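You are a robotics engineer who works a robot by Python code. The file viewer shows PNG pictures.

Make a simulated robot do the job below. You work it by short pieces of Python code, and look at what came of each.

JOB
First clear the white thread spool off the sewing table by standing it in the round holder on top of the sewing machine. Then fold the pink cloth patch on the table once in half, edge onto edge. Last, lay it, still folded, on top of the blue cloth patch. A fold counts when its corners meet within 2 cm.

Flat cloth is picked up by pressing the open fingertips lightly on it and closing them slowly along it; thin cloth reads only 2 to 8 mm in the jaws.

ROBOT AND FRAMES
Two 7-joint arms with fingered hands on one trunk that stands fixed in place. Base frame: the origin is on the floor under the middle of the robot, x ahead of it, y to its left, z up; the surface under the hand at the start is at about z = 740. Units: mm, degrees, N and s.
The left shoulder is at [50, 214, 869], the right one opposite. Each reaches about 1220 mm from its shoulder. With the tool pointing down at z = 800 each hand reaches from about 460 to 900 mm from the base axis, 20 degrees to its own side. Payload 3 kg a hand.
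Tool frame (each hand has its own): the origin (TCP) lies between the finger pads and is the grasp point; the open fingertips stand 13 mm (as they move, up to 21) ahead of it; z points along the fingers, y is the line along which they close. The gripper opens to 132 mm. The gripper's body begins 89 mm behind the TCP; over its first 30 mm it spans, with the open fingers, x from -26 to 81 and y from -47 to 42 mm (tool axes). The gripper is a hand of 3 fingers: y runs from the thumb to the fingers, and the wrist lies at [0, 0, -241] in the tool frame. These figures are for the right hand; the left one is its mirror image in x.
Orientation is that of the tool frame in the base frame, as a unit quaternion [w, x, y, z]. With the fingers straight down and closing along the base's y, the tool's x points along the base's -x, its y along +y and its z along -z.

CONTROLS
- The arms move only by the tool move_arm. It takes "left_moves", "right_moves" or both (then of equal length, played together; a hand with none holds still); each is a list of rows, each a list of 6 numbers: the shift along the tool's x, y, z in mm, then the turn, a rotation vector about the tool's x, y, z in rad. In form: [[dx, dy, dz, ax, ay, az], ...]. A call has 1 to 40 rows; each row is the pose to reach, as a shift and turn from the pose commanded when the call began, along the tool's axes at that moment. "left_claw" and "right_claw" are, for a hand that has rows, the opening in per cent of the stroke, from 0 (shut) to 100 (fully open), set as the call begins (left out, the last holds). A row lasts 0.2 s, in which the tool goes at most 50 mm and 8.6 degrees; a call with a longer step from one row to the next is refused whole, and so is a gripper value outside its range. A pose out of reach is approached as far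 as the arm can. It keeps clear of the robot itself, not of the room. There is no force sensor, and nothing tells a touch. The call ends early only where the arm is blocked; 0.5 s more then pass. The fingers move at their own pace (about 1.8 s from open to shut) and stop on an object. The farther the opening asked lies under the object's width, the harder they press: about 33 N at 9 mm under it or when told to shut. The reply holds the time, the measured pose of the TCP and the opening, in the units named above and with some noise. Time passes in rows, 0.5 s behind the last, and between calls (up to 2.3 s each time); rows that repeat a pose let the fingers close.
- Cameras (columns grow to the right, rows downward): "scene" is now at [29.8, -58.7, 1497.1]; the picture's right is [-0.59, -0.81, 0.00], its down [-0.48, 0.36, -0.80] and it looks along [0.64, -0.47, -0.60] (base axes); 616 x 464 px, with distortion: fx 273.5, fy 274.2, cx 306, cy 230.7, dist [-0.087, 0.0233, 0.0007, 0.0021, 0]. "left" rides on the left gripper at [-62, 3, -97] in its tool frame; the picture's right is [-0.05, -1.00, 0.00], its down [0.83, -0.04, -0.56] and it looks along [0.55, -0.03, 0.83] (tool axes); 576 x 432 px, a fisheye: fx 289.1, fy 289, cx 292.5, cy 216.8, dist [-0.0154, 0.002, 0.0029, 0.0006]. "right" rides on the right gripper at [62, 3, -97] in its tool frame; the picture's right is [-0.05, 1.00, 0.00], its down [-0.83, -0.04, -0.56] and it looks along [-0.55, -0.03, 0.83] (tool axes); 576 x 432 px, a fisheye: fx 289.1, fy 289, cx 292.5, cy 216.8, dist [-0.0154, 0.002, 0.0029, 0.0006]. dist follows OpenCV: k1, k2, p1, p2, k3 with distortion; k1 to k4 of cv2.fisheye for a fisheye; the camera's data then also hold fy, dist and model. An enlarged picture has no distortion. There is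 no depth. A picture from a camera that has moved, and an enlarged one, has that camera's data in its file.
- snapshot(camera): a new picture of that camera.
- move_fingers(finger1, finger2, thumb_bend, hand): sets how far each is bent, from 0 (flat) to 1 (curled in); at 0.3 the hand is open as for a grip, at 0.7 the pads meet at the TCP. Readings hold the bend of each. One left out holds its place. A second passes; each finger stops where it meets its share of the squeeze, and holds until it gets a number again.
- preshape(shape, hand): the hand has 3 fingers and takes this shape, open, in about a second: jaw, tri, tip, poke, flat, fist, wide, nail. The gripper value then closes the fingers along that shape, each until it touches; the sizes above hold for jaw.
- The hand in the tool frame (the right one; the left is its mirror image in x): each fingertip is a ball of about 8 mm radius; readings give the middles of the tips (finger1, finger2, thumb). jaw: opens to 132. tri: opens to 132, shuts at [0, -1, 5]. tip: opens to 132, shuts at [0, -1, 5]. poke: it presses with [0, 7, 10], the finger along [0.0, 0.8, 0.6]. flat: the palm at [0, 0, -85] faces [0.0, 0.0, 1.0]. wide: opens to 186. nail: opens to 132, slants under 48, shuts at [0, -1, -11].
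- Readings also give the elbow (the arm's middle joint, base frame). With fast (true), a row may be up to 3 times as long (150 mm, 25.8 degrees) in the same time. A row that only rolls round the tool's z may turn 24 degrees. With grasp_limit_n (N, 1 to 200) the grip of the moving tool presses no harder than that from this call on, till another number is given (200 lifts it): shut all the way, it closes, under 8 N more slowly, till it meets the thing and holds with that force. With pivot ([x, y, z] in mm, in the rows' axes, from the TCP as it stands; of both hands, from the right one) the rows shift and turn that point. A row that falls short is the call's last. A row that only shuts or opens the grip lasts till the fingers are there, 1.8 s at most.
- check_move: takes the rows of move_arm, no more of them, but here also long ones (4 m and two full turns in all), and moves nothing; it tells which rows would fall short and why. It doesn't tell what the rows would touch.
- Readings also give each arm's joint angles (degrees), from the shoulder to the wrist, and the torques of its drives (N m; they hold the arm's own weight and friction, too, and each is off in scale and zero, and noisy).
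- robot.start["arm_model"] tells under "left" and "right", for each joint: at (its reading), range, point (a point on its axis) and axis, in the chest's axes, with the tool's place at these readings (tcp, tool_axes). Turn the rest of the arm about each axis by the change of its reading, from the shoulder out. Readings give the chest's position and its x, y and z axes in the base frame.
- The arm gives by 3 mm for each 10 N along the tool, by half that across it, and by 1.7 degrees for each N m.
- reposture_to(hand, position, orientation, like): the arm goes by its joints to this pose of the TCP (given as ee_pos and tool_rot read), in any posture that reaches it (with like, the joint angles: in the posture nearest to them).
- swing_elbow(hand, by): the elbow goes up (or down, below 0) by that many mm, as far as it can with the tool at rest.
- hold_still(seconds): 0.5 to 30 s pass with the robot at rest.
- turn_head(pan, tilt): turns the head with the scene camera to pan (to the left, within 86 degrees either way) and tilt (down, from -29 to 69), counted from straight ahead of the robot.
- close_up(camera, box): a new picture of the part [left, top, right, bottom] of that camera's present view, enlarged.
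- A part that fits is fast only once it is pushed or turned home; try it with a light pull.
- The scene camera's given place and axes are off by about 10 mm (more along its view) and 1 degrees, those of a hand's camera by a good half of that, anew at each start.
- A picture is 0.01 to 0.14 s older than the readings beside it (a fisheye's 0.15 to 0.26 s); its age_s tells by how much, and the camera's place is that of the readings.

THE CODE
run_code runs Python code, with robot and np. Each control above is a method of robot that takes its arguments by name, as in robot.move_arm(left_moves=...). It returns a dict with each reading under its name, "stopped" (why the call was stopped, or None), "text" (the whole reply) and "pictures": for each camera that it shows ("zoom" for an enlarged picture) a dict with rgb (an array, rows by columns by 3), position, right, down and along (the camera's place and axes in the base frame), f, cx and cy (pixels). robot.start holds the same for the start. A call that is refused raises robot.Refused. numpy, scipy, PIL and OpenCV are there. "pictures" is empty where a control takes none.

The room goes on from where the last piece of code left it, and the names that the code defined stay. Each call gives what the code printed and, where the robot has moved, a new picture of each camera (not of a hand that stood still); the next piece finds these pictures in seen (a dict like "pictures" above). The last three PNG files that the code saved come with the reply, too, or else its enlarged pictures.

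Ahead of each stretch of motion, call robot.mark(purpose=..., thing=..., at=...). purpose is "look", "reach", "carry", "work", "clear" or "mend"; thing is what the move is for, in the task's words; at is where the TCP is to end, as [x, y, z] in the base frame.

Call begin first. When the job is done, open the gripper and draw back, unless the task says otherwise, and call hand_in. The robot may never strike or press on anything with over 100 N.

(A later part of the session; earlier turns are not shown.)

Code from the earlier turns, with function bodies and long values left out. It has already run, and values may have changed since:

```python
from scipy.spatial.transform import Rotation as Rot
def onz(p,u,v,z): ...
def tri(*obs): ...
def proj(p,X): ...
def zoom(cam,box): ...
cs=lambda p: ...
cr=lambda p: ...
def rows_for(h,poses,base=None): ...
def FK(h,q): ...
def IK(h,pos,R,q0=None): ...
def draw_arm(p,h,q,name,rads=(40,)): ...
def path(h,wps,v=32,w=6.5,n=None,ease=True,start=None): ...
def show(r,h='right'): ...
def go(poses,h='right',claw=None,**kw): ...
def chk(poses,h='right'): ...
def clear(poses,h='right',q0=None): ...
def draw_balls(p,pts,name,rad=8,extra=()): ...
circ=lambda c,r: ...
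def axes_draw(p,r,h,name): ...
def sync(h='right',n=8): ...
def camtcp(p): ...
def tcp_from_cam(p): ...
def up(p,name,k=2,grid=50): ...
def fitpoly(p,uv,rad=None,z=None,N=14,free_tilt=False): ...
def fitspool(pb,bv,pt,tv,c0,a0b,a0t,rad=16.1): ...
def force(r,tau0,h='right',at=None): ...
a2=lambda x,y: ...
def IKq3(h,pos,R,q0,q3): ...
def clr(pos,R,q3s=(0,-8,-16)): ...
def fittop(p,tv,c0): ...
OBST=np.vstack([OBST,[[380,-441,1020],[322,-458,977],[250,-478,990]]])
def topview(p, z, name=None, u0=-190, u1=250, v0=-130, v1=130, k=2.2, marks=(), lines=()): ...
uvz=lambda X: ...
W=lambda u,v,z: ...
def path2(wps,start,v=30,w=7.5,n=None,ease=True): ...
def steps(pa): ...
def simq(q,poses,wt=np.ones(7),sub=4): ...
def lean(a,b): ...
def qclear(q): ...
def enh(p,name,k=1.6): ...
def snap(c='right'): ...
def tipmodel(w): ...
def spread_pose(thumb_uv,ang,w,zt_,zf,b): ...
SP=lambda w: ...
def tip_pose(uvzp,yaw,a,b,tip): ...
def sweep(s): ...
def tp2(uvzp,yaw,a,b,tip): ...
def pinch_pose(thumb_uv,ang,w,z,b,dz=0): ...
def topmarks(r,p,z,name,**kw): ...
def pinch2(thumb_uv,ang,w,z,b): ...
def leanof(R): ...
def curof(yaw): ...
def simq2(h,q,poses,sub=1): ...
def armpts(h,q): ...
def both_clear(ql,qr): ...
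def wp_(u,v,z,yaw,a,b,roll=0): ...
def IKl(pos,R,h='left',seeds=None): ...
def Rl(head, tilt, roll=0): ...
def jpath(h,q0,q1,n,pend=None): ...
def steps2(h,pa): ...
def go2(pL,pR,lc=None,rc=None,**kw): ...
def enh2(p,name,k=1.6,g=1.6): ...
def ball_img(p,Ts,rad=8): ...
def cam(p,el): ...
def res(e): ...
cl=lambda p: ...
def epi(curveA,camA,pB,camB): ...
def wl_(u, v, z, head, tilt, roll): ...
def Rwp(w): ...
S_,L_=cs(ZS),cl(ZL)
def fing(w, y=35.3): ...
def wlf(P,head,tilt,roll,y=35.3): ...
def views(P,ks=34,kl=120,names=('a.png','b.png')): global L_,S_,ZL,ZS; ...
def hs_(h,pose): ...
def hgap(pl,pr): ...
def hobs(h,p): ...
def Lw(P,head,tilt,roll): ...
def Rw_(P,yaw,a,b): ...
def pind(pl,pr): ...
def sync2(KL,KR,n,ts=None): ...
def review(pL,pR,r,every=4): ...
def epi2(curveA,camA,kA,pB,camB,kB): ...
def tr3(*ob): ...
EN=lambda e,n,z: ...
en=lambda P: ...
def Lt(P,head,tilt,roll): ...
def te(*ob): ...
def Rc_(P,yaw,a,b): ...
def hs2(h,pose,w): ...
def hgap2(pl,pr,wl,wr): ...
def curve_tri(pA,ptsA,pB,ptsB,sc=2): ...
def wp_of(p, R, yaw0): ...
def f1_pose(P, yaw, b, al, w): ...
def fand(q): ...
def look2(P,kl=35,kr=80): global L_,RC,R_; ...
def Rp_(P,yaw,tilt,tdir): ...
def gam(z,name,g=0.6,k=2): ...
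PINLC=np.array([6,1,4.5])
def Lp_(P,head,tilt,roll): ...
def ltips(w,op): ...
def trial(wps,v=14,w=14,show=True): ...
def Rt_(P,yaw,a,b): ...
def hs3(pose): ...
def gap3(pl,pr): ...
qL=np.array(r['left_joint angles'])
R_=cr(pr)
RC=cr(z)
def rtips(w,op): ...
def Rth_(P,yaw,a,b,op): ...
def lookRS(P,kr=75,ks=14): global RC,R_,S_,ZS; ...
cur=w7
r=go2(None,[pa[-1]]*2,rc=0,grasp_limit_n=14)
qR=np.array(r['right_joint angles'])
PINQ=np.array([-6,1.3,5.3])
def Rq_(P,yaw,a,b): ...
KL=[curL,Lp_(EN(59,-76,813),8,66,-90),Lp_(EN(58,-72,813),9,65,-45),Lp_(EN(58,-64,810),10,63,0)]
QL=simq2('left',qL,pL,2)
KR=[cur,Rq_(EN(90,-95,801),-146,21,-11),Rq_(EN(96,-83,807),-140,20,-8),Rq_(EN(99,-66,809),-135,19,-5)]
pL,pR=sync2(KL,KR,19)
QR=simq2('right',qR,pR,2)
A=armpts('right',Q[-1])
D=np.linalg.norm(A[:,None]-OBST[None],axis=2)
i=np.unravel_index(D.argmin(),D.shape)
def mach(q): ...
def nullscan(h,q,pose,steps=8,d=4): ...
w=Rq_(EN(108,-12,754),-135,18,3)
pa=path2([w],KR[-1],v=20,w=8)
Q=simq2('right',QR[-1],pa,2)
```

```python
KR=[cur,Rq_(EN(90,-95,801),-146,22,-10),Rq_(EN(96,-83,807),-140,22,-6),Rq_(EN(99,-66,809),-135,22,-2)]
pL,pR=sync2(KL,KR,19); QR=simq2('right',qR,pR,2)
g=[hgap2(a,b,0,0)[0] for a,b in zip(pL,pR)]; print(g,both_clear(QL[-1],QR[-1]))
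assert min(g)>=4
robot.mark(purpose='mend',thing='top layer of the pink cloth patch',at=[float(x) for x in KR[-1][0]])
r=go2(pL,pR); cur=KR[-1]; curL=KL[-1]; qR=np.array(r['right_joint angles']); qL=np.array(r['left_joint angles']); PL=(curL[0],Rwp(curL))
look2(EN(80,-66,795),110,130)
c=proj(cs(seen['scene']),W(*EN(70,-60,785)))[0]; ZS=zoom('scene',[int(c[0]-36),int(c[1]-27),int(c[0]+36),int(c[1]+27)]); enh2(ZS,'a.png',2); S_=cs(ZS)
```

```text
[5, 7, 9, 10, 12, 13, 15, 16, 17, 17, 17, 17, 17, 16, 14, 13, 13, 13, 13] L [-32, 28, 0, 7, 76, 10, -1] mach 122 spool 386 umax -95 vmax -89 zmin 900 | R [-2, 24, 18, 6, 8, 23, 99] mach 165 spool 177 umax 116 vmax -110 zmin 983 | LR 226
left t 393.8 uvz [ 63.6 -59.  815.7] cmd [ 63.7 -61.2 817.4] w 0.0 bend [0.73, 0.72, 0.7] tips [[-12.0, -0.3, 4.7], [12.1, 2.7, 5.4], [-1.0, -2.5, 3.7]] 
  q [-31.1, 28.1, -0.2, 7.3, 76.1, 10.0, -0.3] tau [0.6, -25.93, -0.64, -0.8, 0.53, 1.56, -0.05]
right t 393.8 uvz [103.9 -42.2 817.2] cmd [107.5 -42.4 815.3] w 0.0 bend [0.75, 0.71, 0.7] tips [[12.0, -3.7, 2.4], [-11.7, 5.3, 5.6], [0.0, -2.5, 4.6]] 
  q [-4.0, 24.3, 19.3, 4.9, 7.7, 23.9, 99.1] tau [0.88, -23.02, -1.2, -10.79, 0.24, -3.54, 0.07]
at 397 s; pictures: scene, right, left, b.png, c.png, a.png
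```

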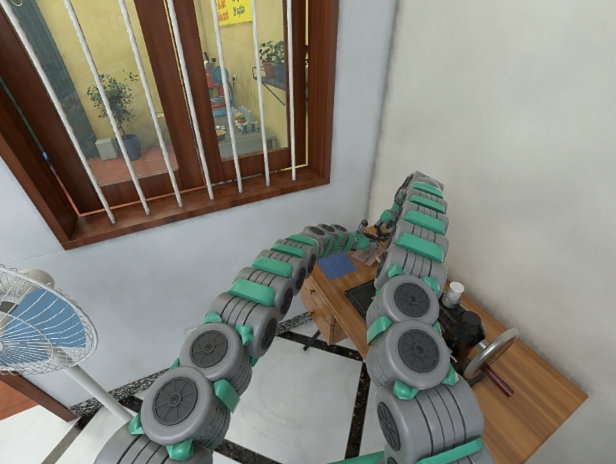

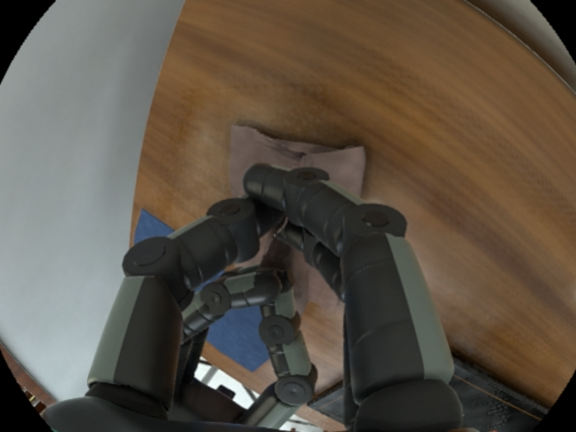

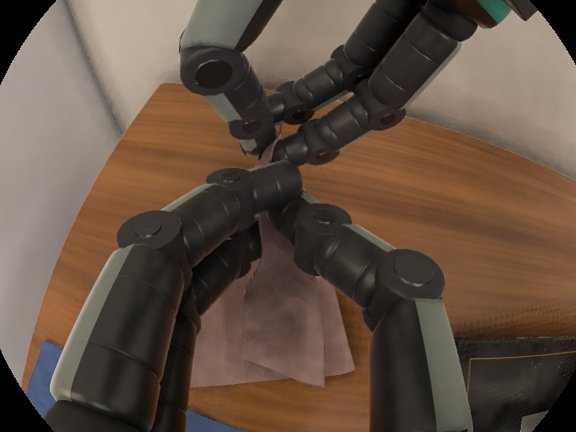

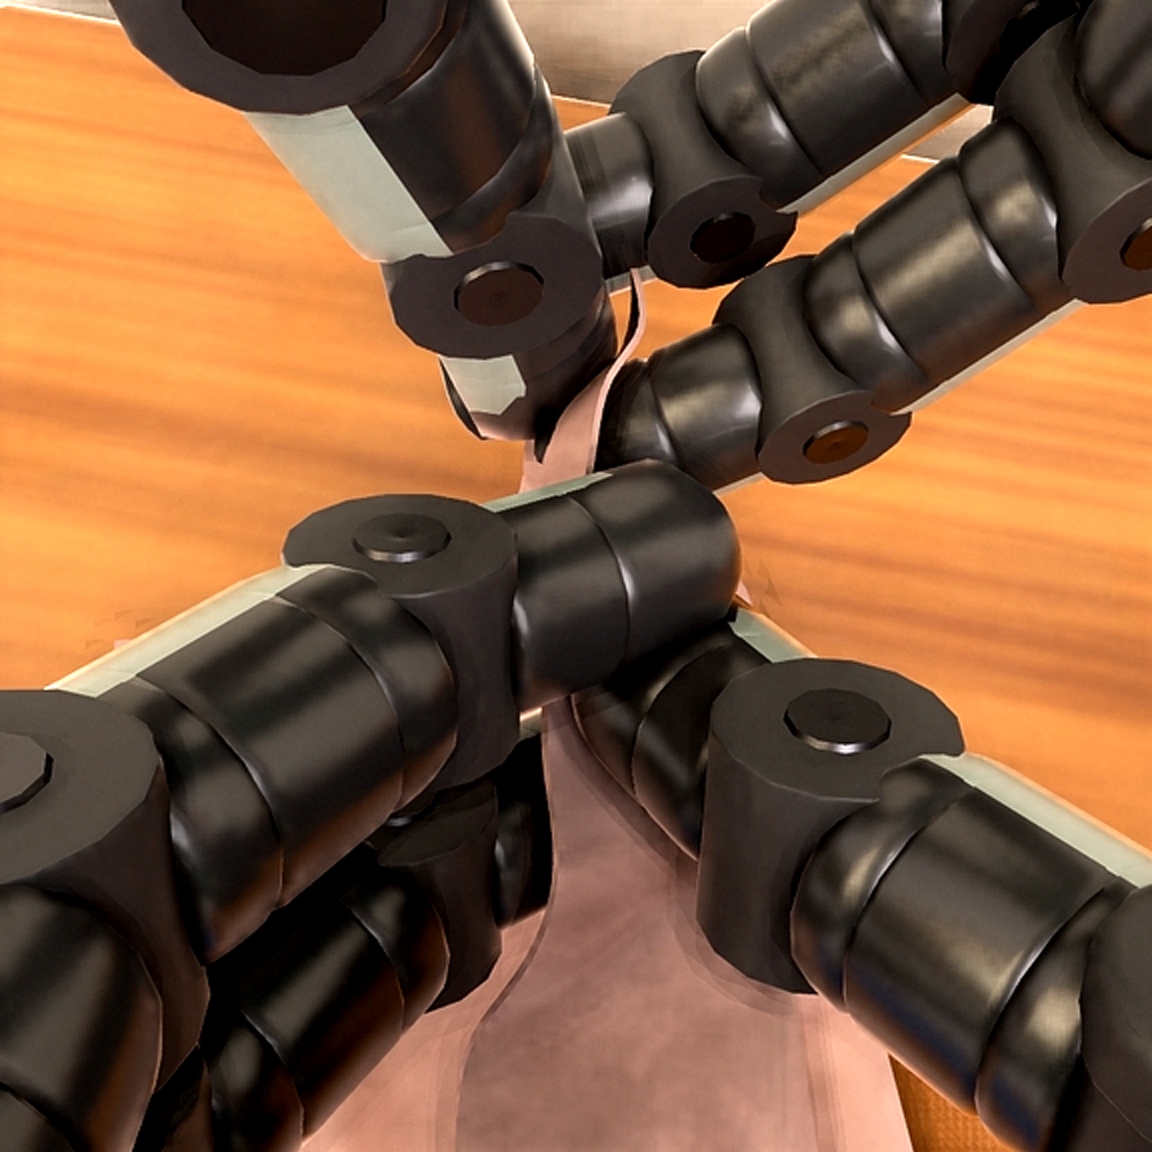

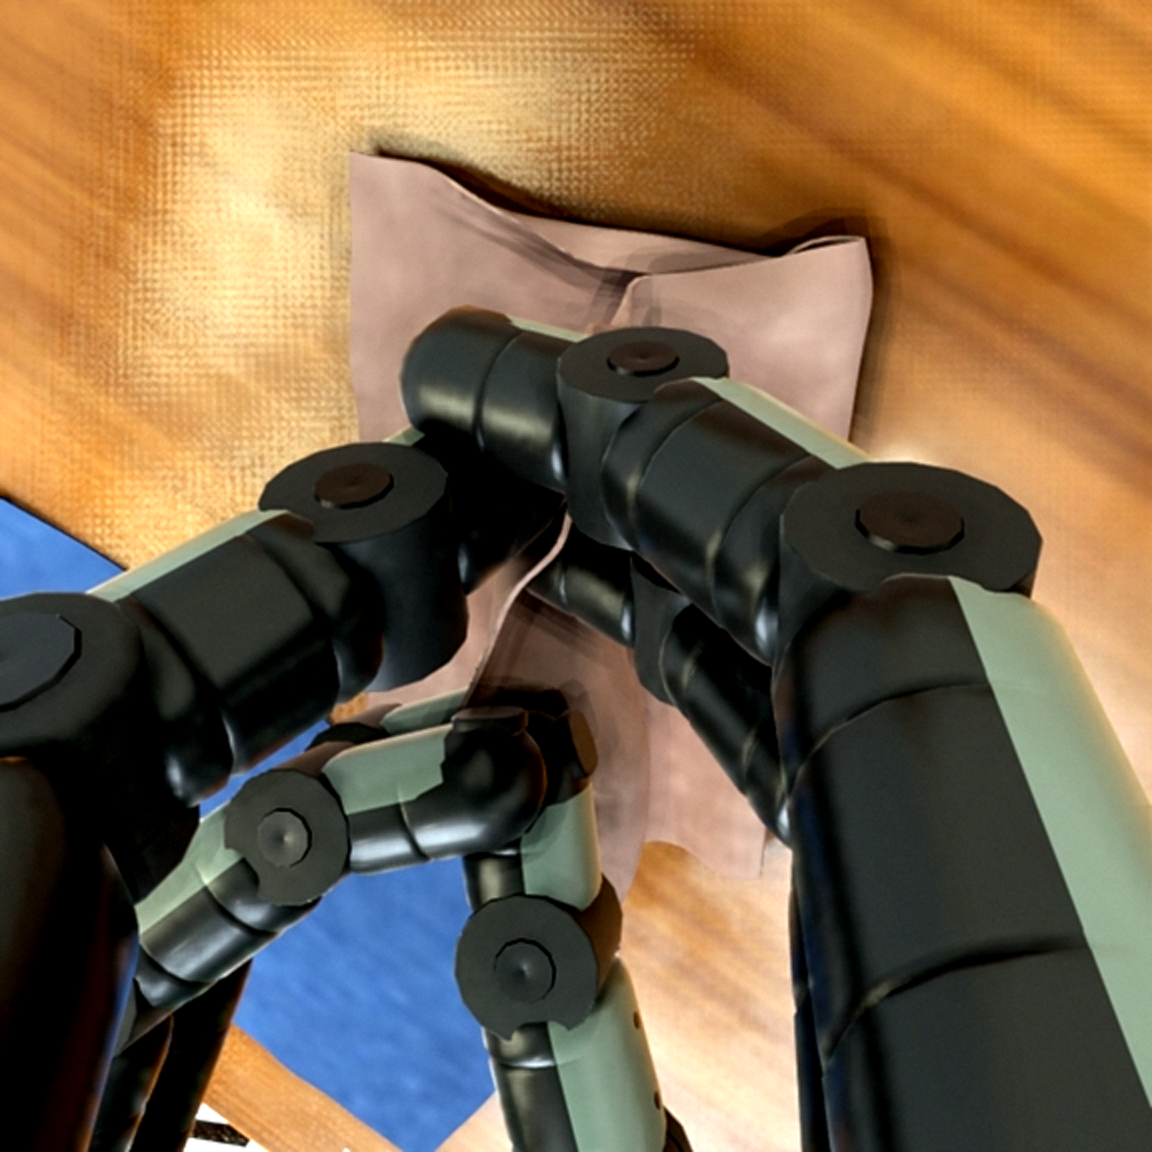

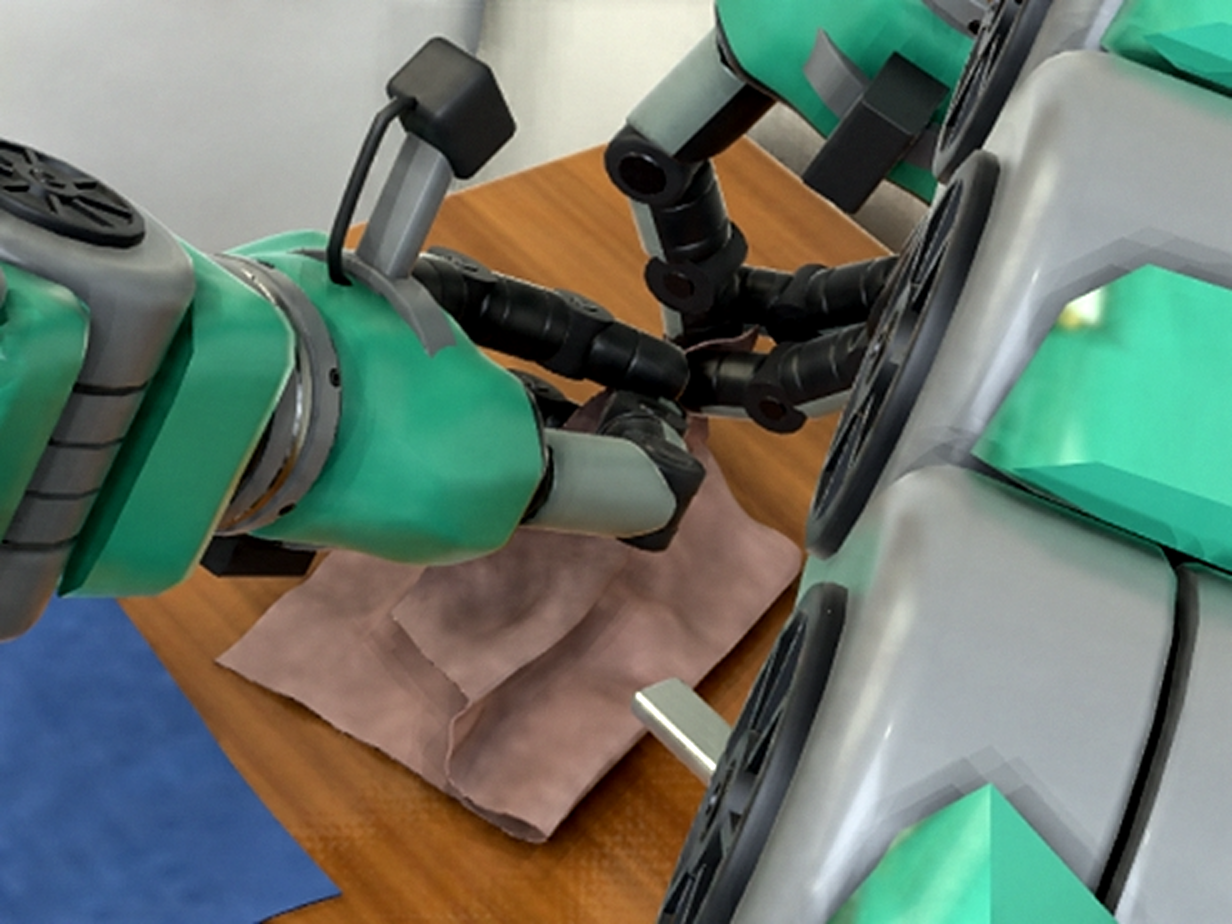

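```python
def Rm(r,h): 
    q=r[h+'_tool_rot']; return Rot.from_quat([q[1],q[2],q[3],q[0]]).as_matrix()
pl_=np.array(r['left_ee_pos'])+Rm(r,'left')@PINLC; pr_=np.array(r['right_ee_pos'])+Rm(r,'right')@PINQ
print(en(uvz(pl_)),en(uvz(pr_)),np.linalg.norm(pl_-pr_))
print('force',force(r,[-0.5,-21,-2.2,-4,0.4,-0.1,0.0])[0])
print('p1',[en(uvz(onz(RC,351/2,153/2,z))).tolist() for z in (741,745,750)])
print('cfar',[en(uvz(onz(RC,866/2,238/2,z))).tolist() for z in (741,745,750)], te((RC,868/2,240/2),(S_,803/2,555/2)))
print('p4',en(uvz(onz(S_,216/2,661/2,741))),'cnear',en(uvz(onz(S_,543/2,842/2,742))),te((RC,762/2,878/2),(S_,547/2,836/2)))
Lf=cl(seen['left'])
print('p3',te((Lf,243,359),(S_,392/2,615/2)),'kink',te((Lf,324,386),(S_,470/2,700/2)))
Rf=cr(seen['right']); print('corner tool',((tri((L_,632/2,268/2),(S_,757/2,332/2))[0]-np.array(r['right_ee_pos']))@Rm(r,'right')).round(1), te((L_,632/2,268/2),(S_,757/2,332/2)))
```

```text
[ 58.8 -62.  808.3] [ 95.8 -64.3 810.9] 37.15380942561985
force [-2.7  2.7 -0.5]
p1 [[119.3, 1.6, 741.0], [120.0, -1.0, 745.0], [120.9, -4.2, 750.0]]
cfar [[115.9, -90.0, 741.0], [116.7, -90.5, 745.0], [117.7, -91.0, 750.0]] (array([116.7, -91.2, 745.6]), [0.4, 0.4])
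p4 [ -4.9   3.3 741. ] cnear [-11.1 -89.6 742. ] (array([-12.7, -91. , 745.9]), [0.1, 0.1])
p3 (array([  9. , -34.2, 767.6]), [0.1, 0.1]) kink (array([-12.8, -67.2, 774.9]), [0.6, 0.6])
corner tool [ 1.4  8.5 -3.8] (array([102.7, -73.9, 818. ]), [1.6, 1.6])
at 397 s; pictures: none, as the robot has not moved
```

```python
def hz(h,pose,w):
    A,ra=hs2(h,pose,w); i=(A[:,2]-ra).argmin(); return round(A[i,2]-ra[i],1),int(i)
KL=[curL,Lp_(EN(62,-50,808),10,63,0),Lp_(EN(66,-27,789),12,62,0),Lp_(EN(67,-17,770),12,61,0)]
KR=[cur,Rq_(EN(97.5,-52,809),-135,22,0),Rq_(EN(101.5,-29,789),-135,22,4),Rq_(EN(102.5,-19,769),-135,23,5)]
pL,pR=sync2(KL,KR,10)
print(steps2('left',pL),steps2('right',pR))
QL=simq2('left',qL,pL,2); QR=simq2('right',qR,pR,2)
print([hgap2(a,b,0,0)[0] for a,b in zip(pL,pR)])
print([round(float(np.linalg.norm(a[0]+a[1]@PINLC-b[0]-b[1]@PINQ)),1) for a,b in zip(pL,pR)])
for i in (0,3,6,9): print(both_clear(QL[i],QR[i]),fand(QL[i]), np.linalg.norm(FK('left',QL[i])[0]-pL[i][0]).round(1))
wl=Lp_(EN(67,-15,757),12,60,0); print(hz('left',(wl[0],Rwp(wl)),0),ltips(wl,0))
print(robot.check_move(left_moves=rows_for('left',pL+[(wl[0],Rwp(wl))]),right_moves=rows_for('right',pR+[pR[-1]]))['text'][:400])
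```

```text
(np.float64(12.149954470957253), np.float64(1.0085310474669087)) (np.float64(12.770768548524398), np.float64(1.6726784939209032))
[12, 10, 8, 7, 7, 7, 7, 6, 6, 6]
[40.1, 38.2, 36.5, 35.1, 35.1, 35.5, 35.5, 35.5, 35.6, 35.6]
L [-31, 28, 0, 7, 76, 10, 0] mach 123 spool 387 umax -95 vmax -88 zmin 900 | R [-4, 24, 19, 5, 8, 24, 99] mach 160 spool 177 umax 114 vmax -109 zmin 983 | LR 225 243 0.0
L [-31, 29, 1, 6, 71, 11, 5] mach 138 spool 396 umax -98 vmax -72 zmin 897 | R [-5, 24, 19, 5, 6, 23, 101] mach 158 spool 187 umax 97 vmax -96 zmin 983 | LR 215 244 0.0
L [-32, 31, 2, 4, 64, 11, 13] mach 156 spool 403 umax -102 vmax -55 zmin 878 | R [-7, 25, 18, 6, 4, 21, 104] mach 138 spool 193 umax 79 vmax -74 zmin 959 | LR 199 246 0.0
L [-33, 32, 3, 2, 60, 12, 17] mach 165 spool 408 umax -103 vmax -48 zmin 865 | R [-7, 25, 18, 6, 5, 19, 103] mach 126 spool 192 umax 74 vmax -69 zmin 942 | LR 195 247 0.0
(np.float64(742.6), 0) [[75.5, -18.1, 772.0], [65.9, -11.6, 751.7], [68.7, -18.5, 762.5]]
every row is in reach
left fingertips at the last pose, as now bent (base frame): [[858.0, -418.0, 770.0], [855.0, -406.0, 749.0], [852.0, -413.0, 761.0]]
right fingertips at the last pose, as now bent (base frame): [[889.0, -449.0, 779.0], [869.0, -438.0, 766.0], [880.0, -442.0, 773.0]]
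at 399 s; pictures: scene
```

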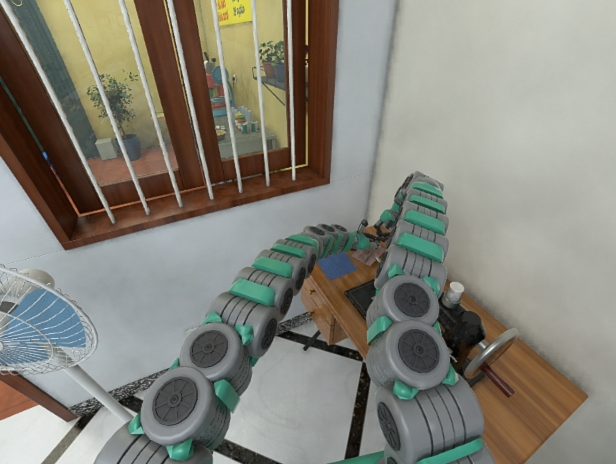

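```python
robot.mark(purpose='work',thing='fold the pink cloth patch',at=[float(x) for x in KR[-1][0]])
r=go2(pL,pR); cur=KR[-1]; curL=KL[-1]; qR=np.array(r['right_joint angles']); qL=np.array(r['left_joint angles']); PL=(curL[0],Rwp(curL))
print(both_clear(qL,qR))
look2(EN(70,-35,755),170,170)
c=proj(cs(seen['scene']),W(*EN(60,-40,755)))[0]; ZS=zoom('scene',[int(c[0]-36),int(c[1]-27),int(c[0]+36),int(c[1]+27)]); enh2(ZS,'a.png',2); S_=cs(ZS)
```

```text
left t 401.8 uvz [ 51.8 -13.5 775.8] cmd [ 52.  -14.9 777.4] w 0.0 bend [0.73, 0.72, 0.7] tips [[-12.0, -0.3, 4.7], [12.1, 2.7, 5.4], [-1.0, -2.5, 3.7]] 
  q [-33.0, 32.1, 2.6, 2.0, 59.9, 11.8, 17.4] tau [-0.04, -29.56, 0.36, -6.16, 0.63, -0.05, 0.03]
right t 401.8 uvz [ 88.5   1.5 775.7] cmd [ 89.8   1.4 775.8] w 0.0 bend [0.75, 0.7, 0.7] tips [[12.0, -3.7, 2.4], [-12.7, 5.3, 7.3], [0.0, -1.7, 2.4]] 
  q [-7.4, 25.1, 18.2, 6.0, 4.3, 19.2, 103.8] tau [-0.89, -22.3, -2.21, -4.19, 0.35, -0.37, 0.02]
L [-33, 32, 3, 2, 60, 12, 17] mach 165 spool 408 umax -104 vmax -48 zmin 863 | R [-7, 25, 18, 6, 4, 19, 104] mach 128 spool 193 umax 73 vmax -69 zmin 944 | LR 195
at 405 s; pictures: scene, right, left, b.png, c.png, a.png
```

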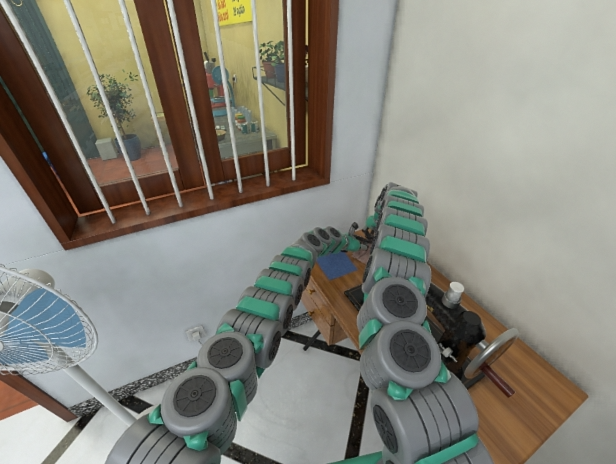

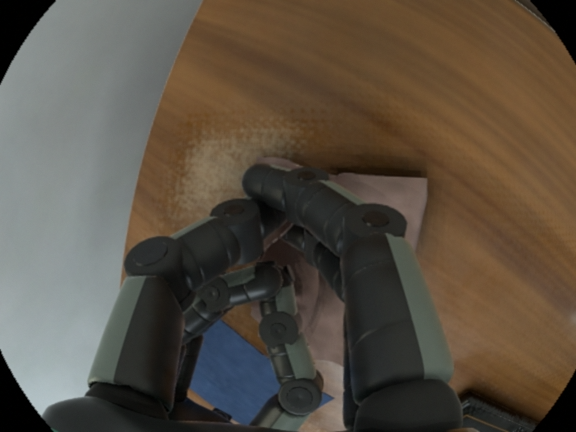

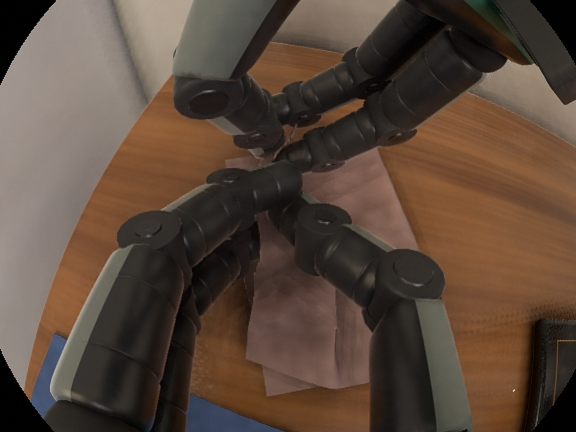

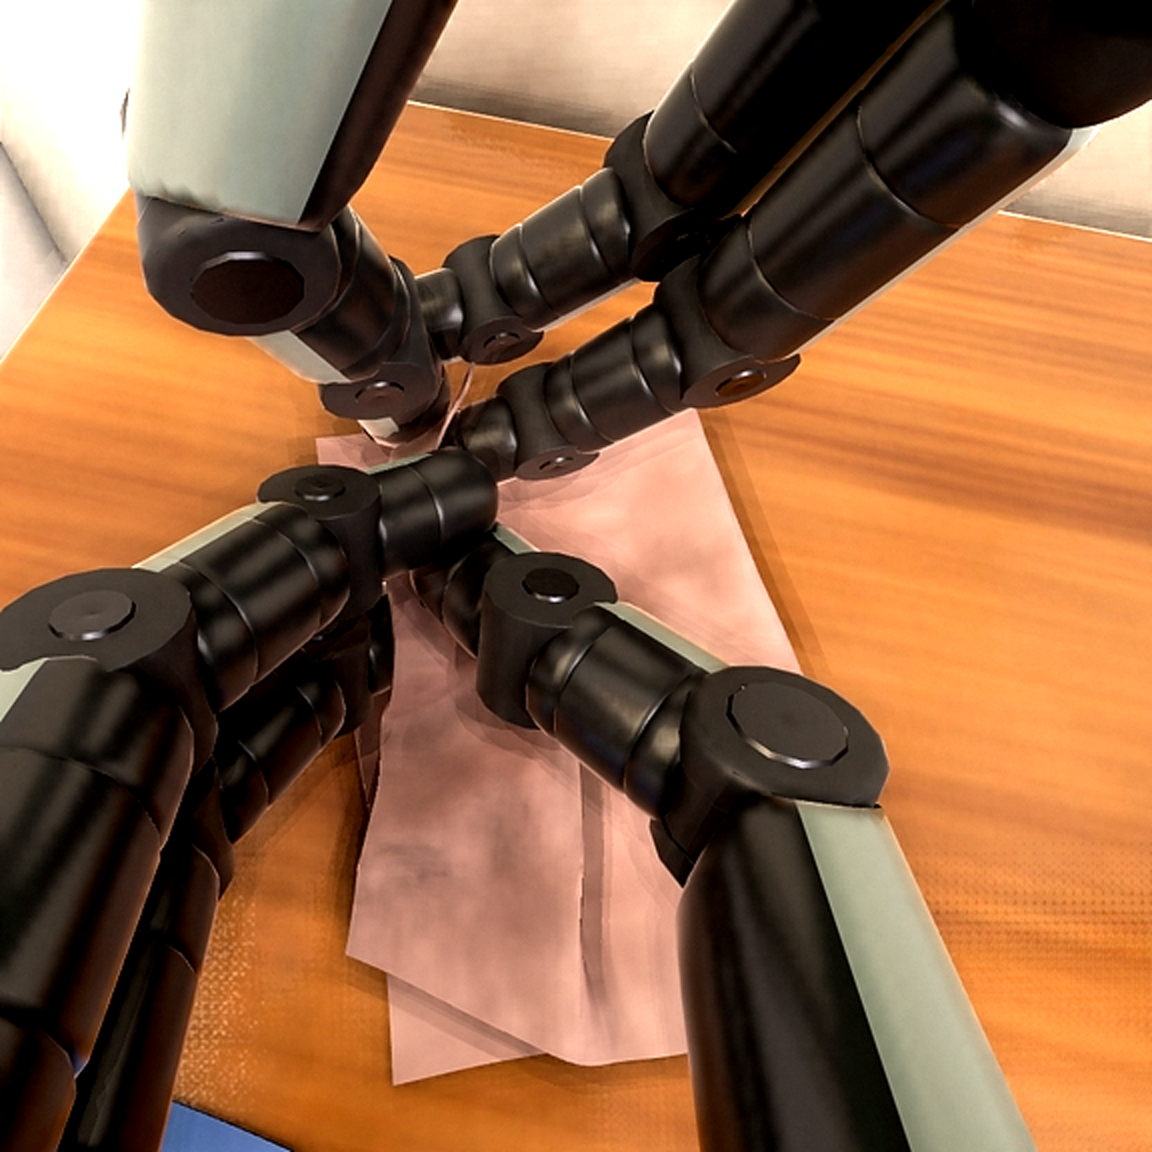

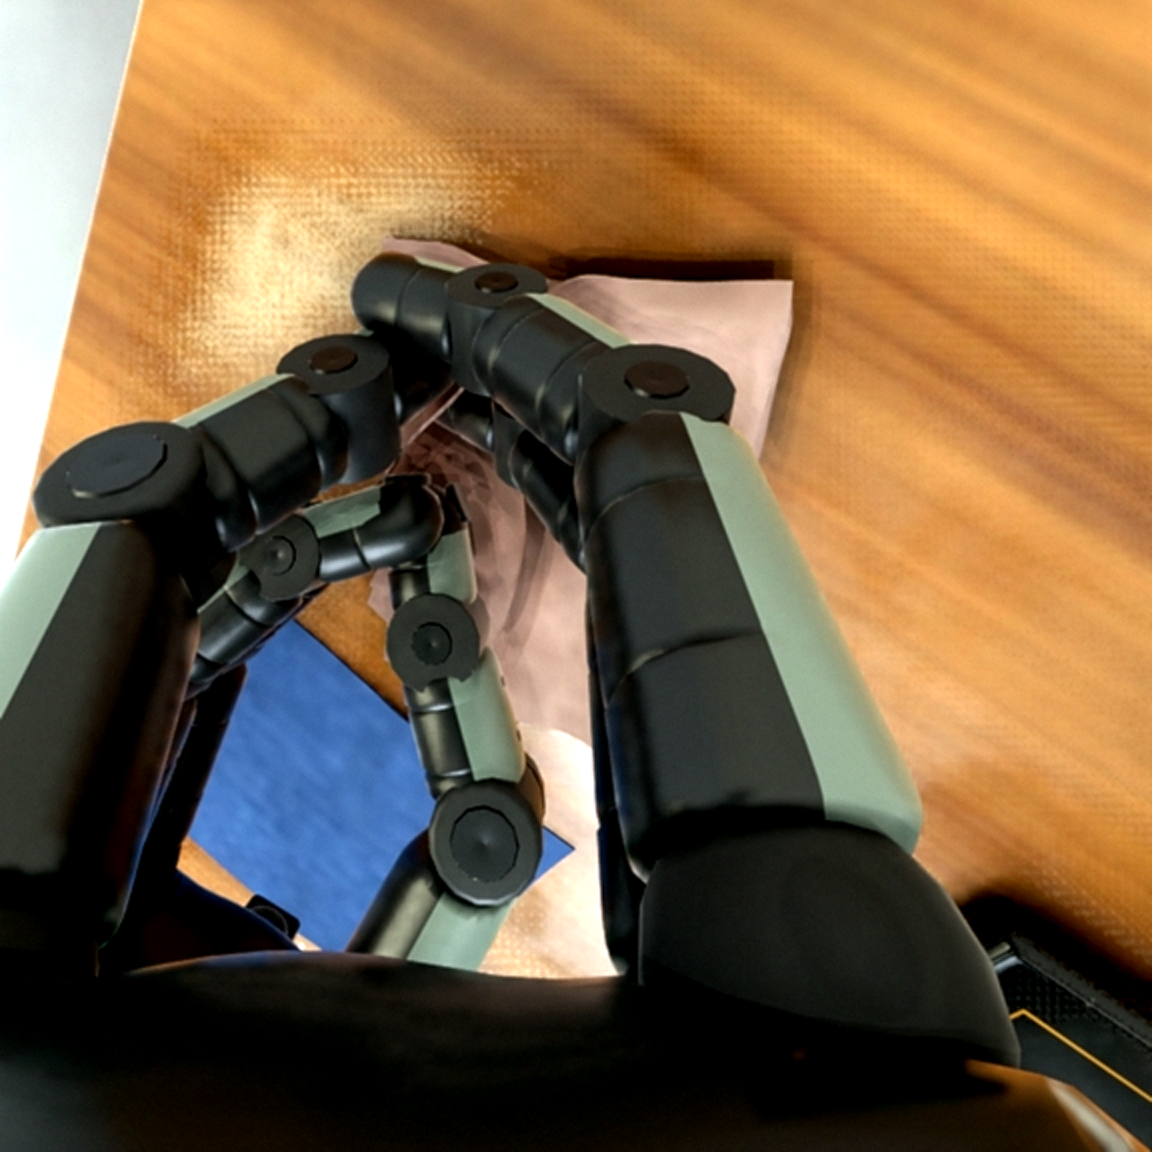

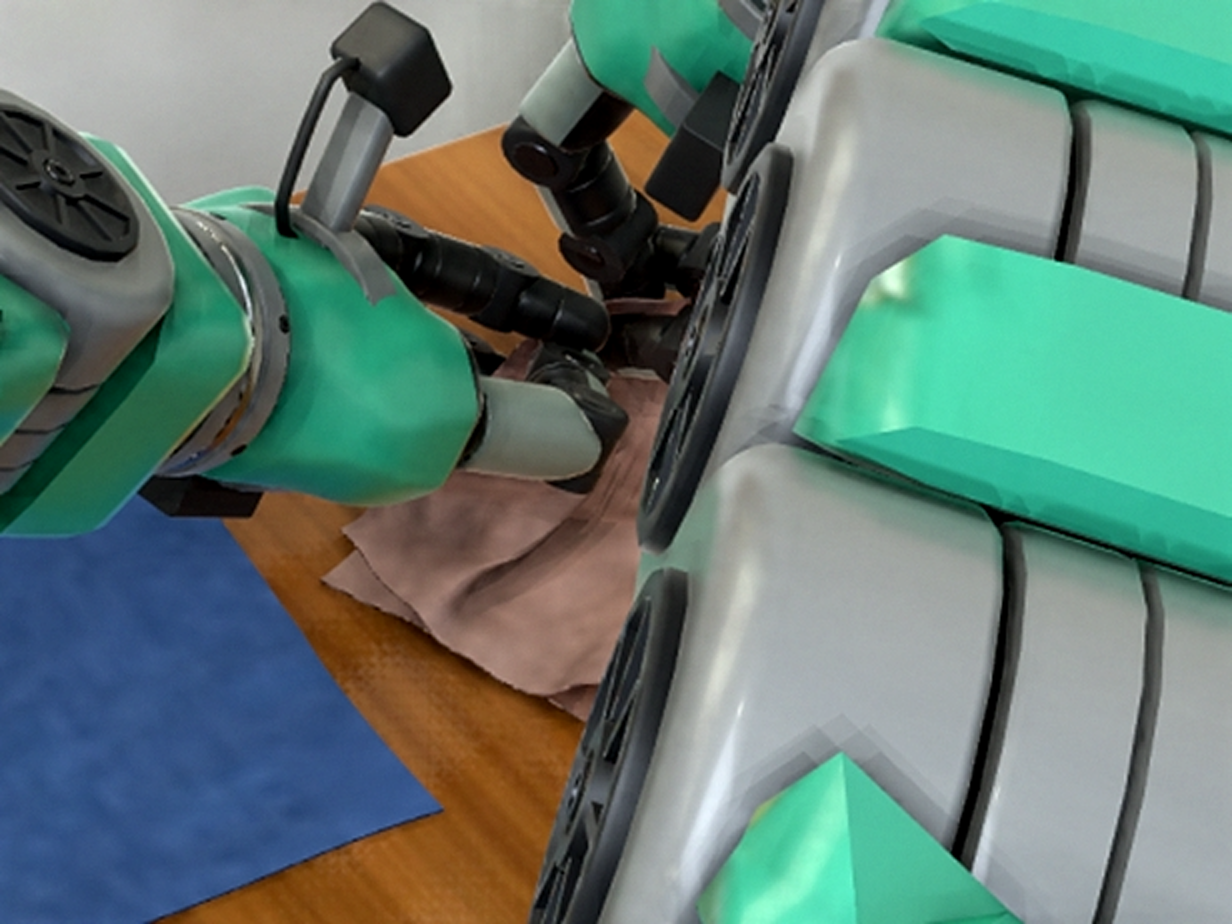

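```python
pl_=np.array(r['left_ee_pos'])+Rm(r,'left')@PINLC; pr_=np.array(r['right_ee_pos'])+Rm(r,'right')@PINQ
print(en(uvz(pl_)),en(uvz(pr_)),np.linalg.norm(pl_-pr_))
print('p4',en(uvz(onz(S_,321/2,580/2,741))),te((S_,321/2,580/2),(L_,394/2,1085/2)))
print('p3',te((S_,342/2,529/2),(L_,347/2,953/2)))
print('p1',te((RC,385/2,238/2),(L_,316/2,437/2)),[en(uvz(onz(RC,385/2,238/2,z))).tolist() for z in (741,745)])
print('cfar',te((RC,793/2,281/2),(L_,696/2,408/2)),[en(uvz(onz(RC,793/2,281/2,z))).tolist() for z in (741,745)])
print('corner',te((L_,471/2,362/2),(S_,690/2,298/2)))
print('wave',te((L_,583/2,1066/2),(S_,470/2,655/2)))
```

```text
[ 67.3 -15.7 768.4] [101.4 -18.4 768.8] 34.23748169102081
p4 [ -5.8   2.  741. ] (array([ -5. ,   3.2, 740. ]), [0.8, 0.8])
p3 (array([ 14.4,   8.6, 740. ]), [0.2, 0.2])
p1 (array([121.2,   3.2, 744.4]), [1.2, 1.2]) [[121.0, 6.0, 741.0], [121.7, 4.1, 745.0]]
cfar (array([119.4, -86.8, 739.6]), [5.8, 5.8]) [[122.3, -81.3, 741.0], [122.9, -80.7, 745.0]]
corner (array([109.2, -30.8, 773.9]), [0.3, 0.3])
wave (array([ -6.4, -32.3, 737.8]), [7.0, 7.0])
at 405 s; pictures: none, as the robot has not moved
```

```python
c=proj(R_,W(*EN(5,0,745)))[0]; z=zoom('right',[int(c[0]-30),int(c[1]-30),int(c[0]+30),int(c[1]+30)]); gam(z,'c.png',0.6,2); RZ=cr(z)
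print(proj(RZ,W(*EN(-5,3,741)))*2)
for zz in (741,746,751,756):
    X=onz(S_,342/2,529/2,zz); print(zz,en(uvz(X)),en(uvz(onz(L_,347/2,953/2,zz))),(proj(RZ,X)*2).round())
```

```text
[[575.6 648.2]]
741 [ 13.4   7.9 741. ] [ 14.3   8.7 741. ] [[484. 281.]]
746 [  8.3   5.3 746. ] [ 14.3   8.1 746. ] [[484. 469.]]
751 [  3.2   2.7 751. ] [ 14.2   7.6 751. ] [[484. 665.]]
756 [ -1.9   0.1 756. ] [ 14.1   7.  756. ] [[483. 869.]]
at 407 s; pictures: c.png
```

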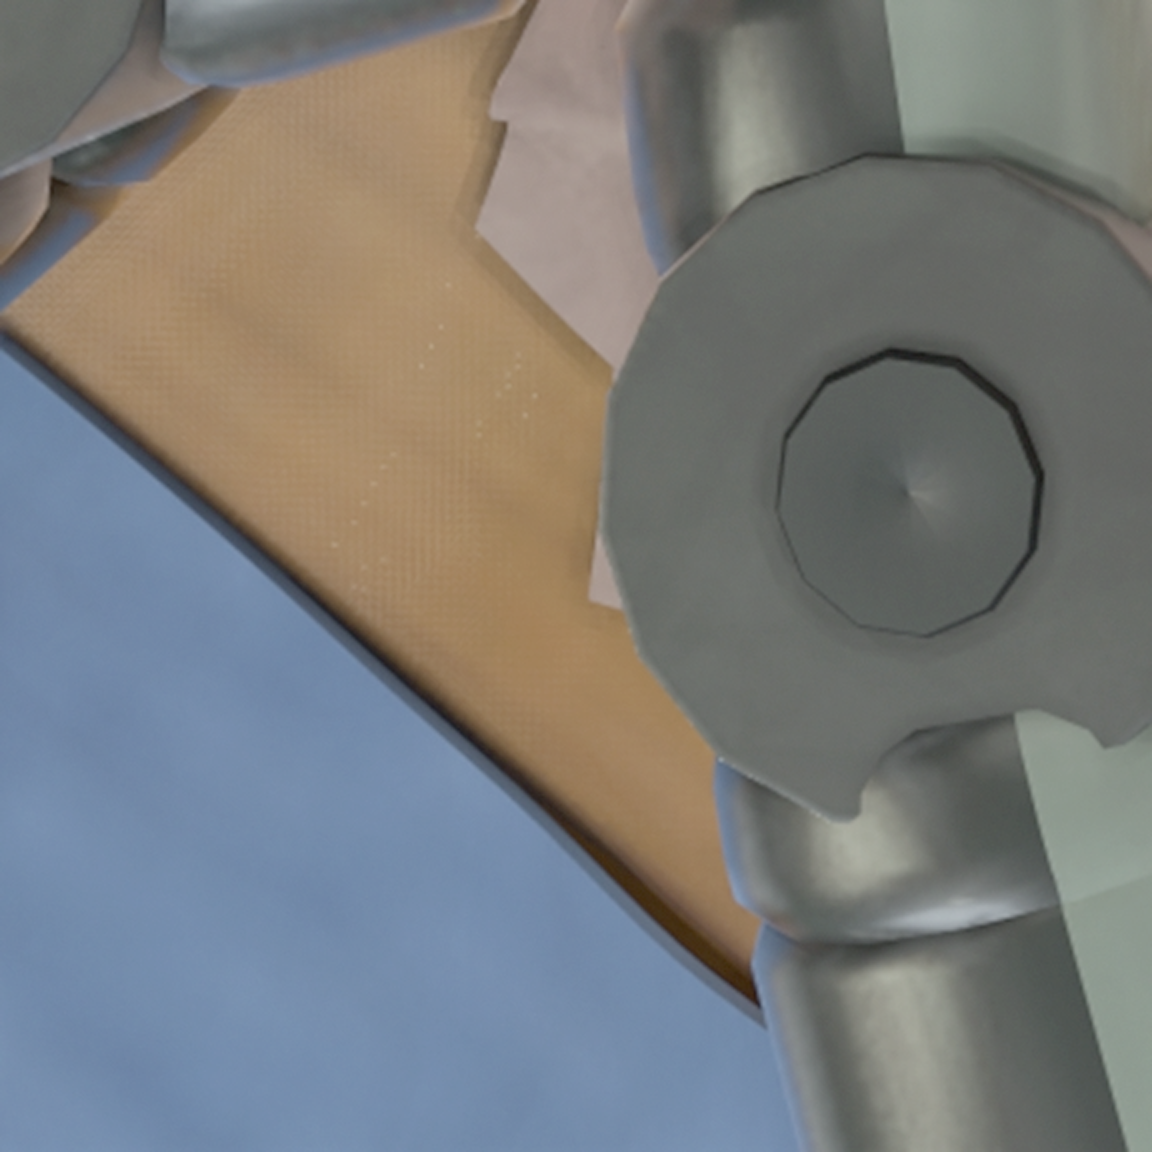

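```python
KL=[curL,Lp_(EN(62.5,-22,758.5),12,60,0)]
KR=[cur,Rq_(EN(98,-25,757),-135,21,5)]
pL,pR=sync2(KL,KR,5)
QL=simq2('left',qL,pL,2); QR=simq2('right',qR,pR,2)
print([hgap2(a,b,0,0)[0] for a,b in zip(pL,pR)],both_clear(QL[-1],QR[-1]),hz('left',pL[-1],0),hz('right',pR[-1],0))
assert mach(QR[-1])[0]>=100
robot.mark(purpose='work',thing='fold the pink cloth patch',at=[float(x) for x in KR[-1][0]])
r=go2(pL,pR); cur=KR[-1]; curL=KL[-1]; qR=np.array(r['right_joint angles']); qL=np.array(r['left_joint angles']); PL=(curL[0],Rwp(curL))
print(both_clear(qL,qR))
look2(EN(70,-35,750),190,190)
c=proj(cs(seen['scene']),W(*EN(60,-40,755)))[0]; ZS=zoom('scene',[int(c[0]-36),int(c[1]-27),int(c[0]+36),int(c[1]+27)]); enh2(ZS,'a.png',2); S_=cs(ZS)
```

```text
[6, 6, 6, 6, 6] L [-33, 32, 2, 3, 61, 11, 16] mach 161 spool 405 umax -103 vmax -54 zmin 857 | R [-7, 26, 18, 6, 4, 20, 104] mach 121 spool 191 umax 73 vmax -71 zmin 932 | LR 193 (np.float64(744.1), 0) (np.float64(745.0), 1)
left t 408.4 uvz [ 49.5 -20.3 763.5] cmd [ 50.2 -21.3 765.9] w 0.0 bend [0.73, 0.72, 0.7] tips [[-12.0, -0.3, 4.7], [12.1, 2.7, 5.4], [-1.0, -2.5, 3.7]] 
  q [-32.6, 31.9, 2.2, 2.7, 61.1, 11.4, 15.3] tau [0.45, -31.41, 0.06, -4.56, 0.78, -0.11, -0.12]
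right t 408.4 uvz [ 87.2  -4.  765.6] cmd [ 88.3  -5.8 763.8] w 0.0 bend [0.75, 0.71, 0.7] tips [[12.0, -3.7, 2.4], [-12.7, 5.3, 7.3], [0.2, -0.8, 3.0]] 
  q [-7.5, 25.5, 18.1, 5.8, 3.7, 19.7, 104.4] tau [0.08, -22.44, -1.8, -4.24, 0.3, -0.83, -0.01]
L [-33, 32, 2, 3, 61, 11, 15] mach 164 spool 407 umax -105 vmax -52 zmin 854 | R [-8, 26, 18, 6, 4, 20, 104] mach 121 spool 192 umax 72 vmax -69 zmin 933 | LR 194
at 411 s; pictures: scene, right, left, b.png, c.png, a.png
```

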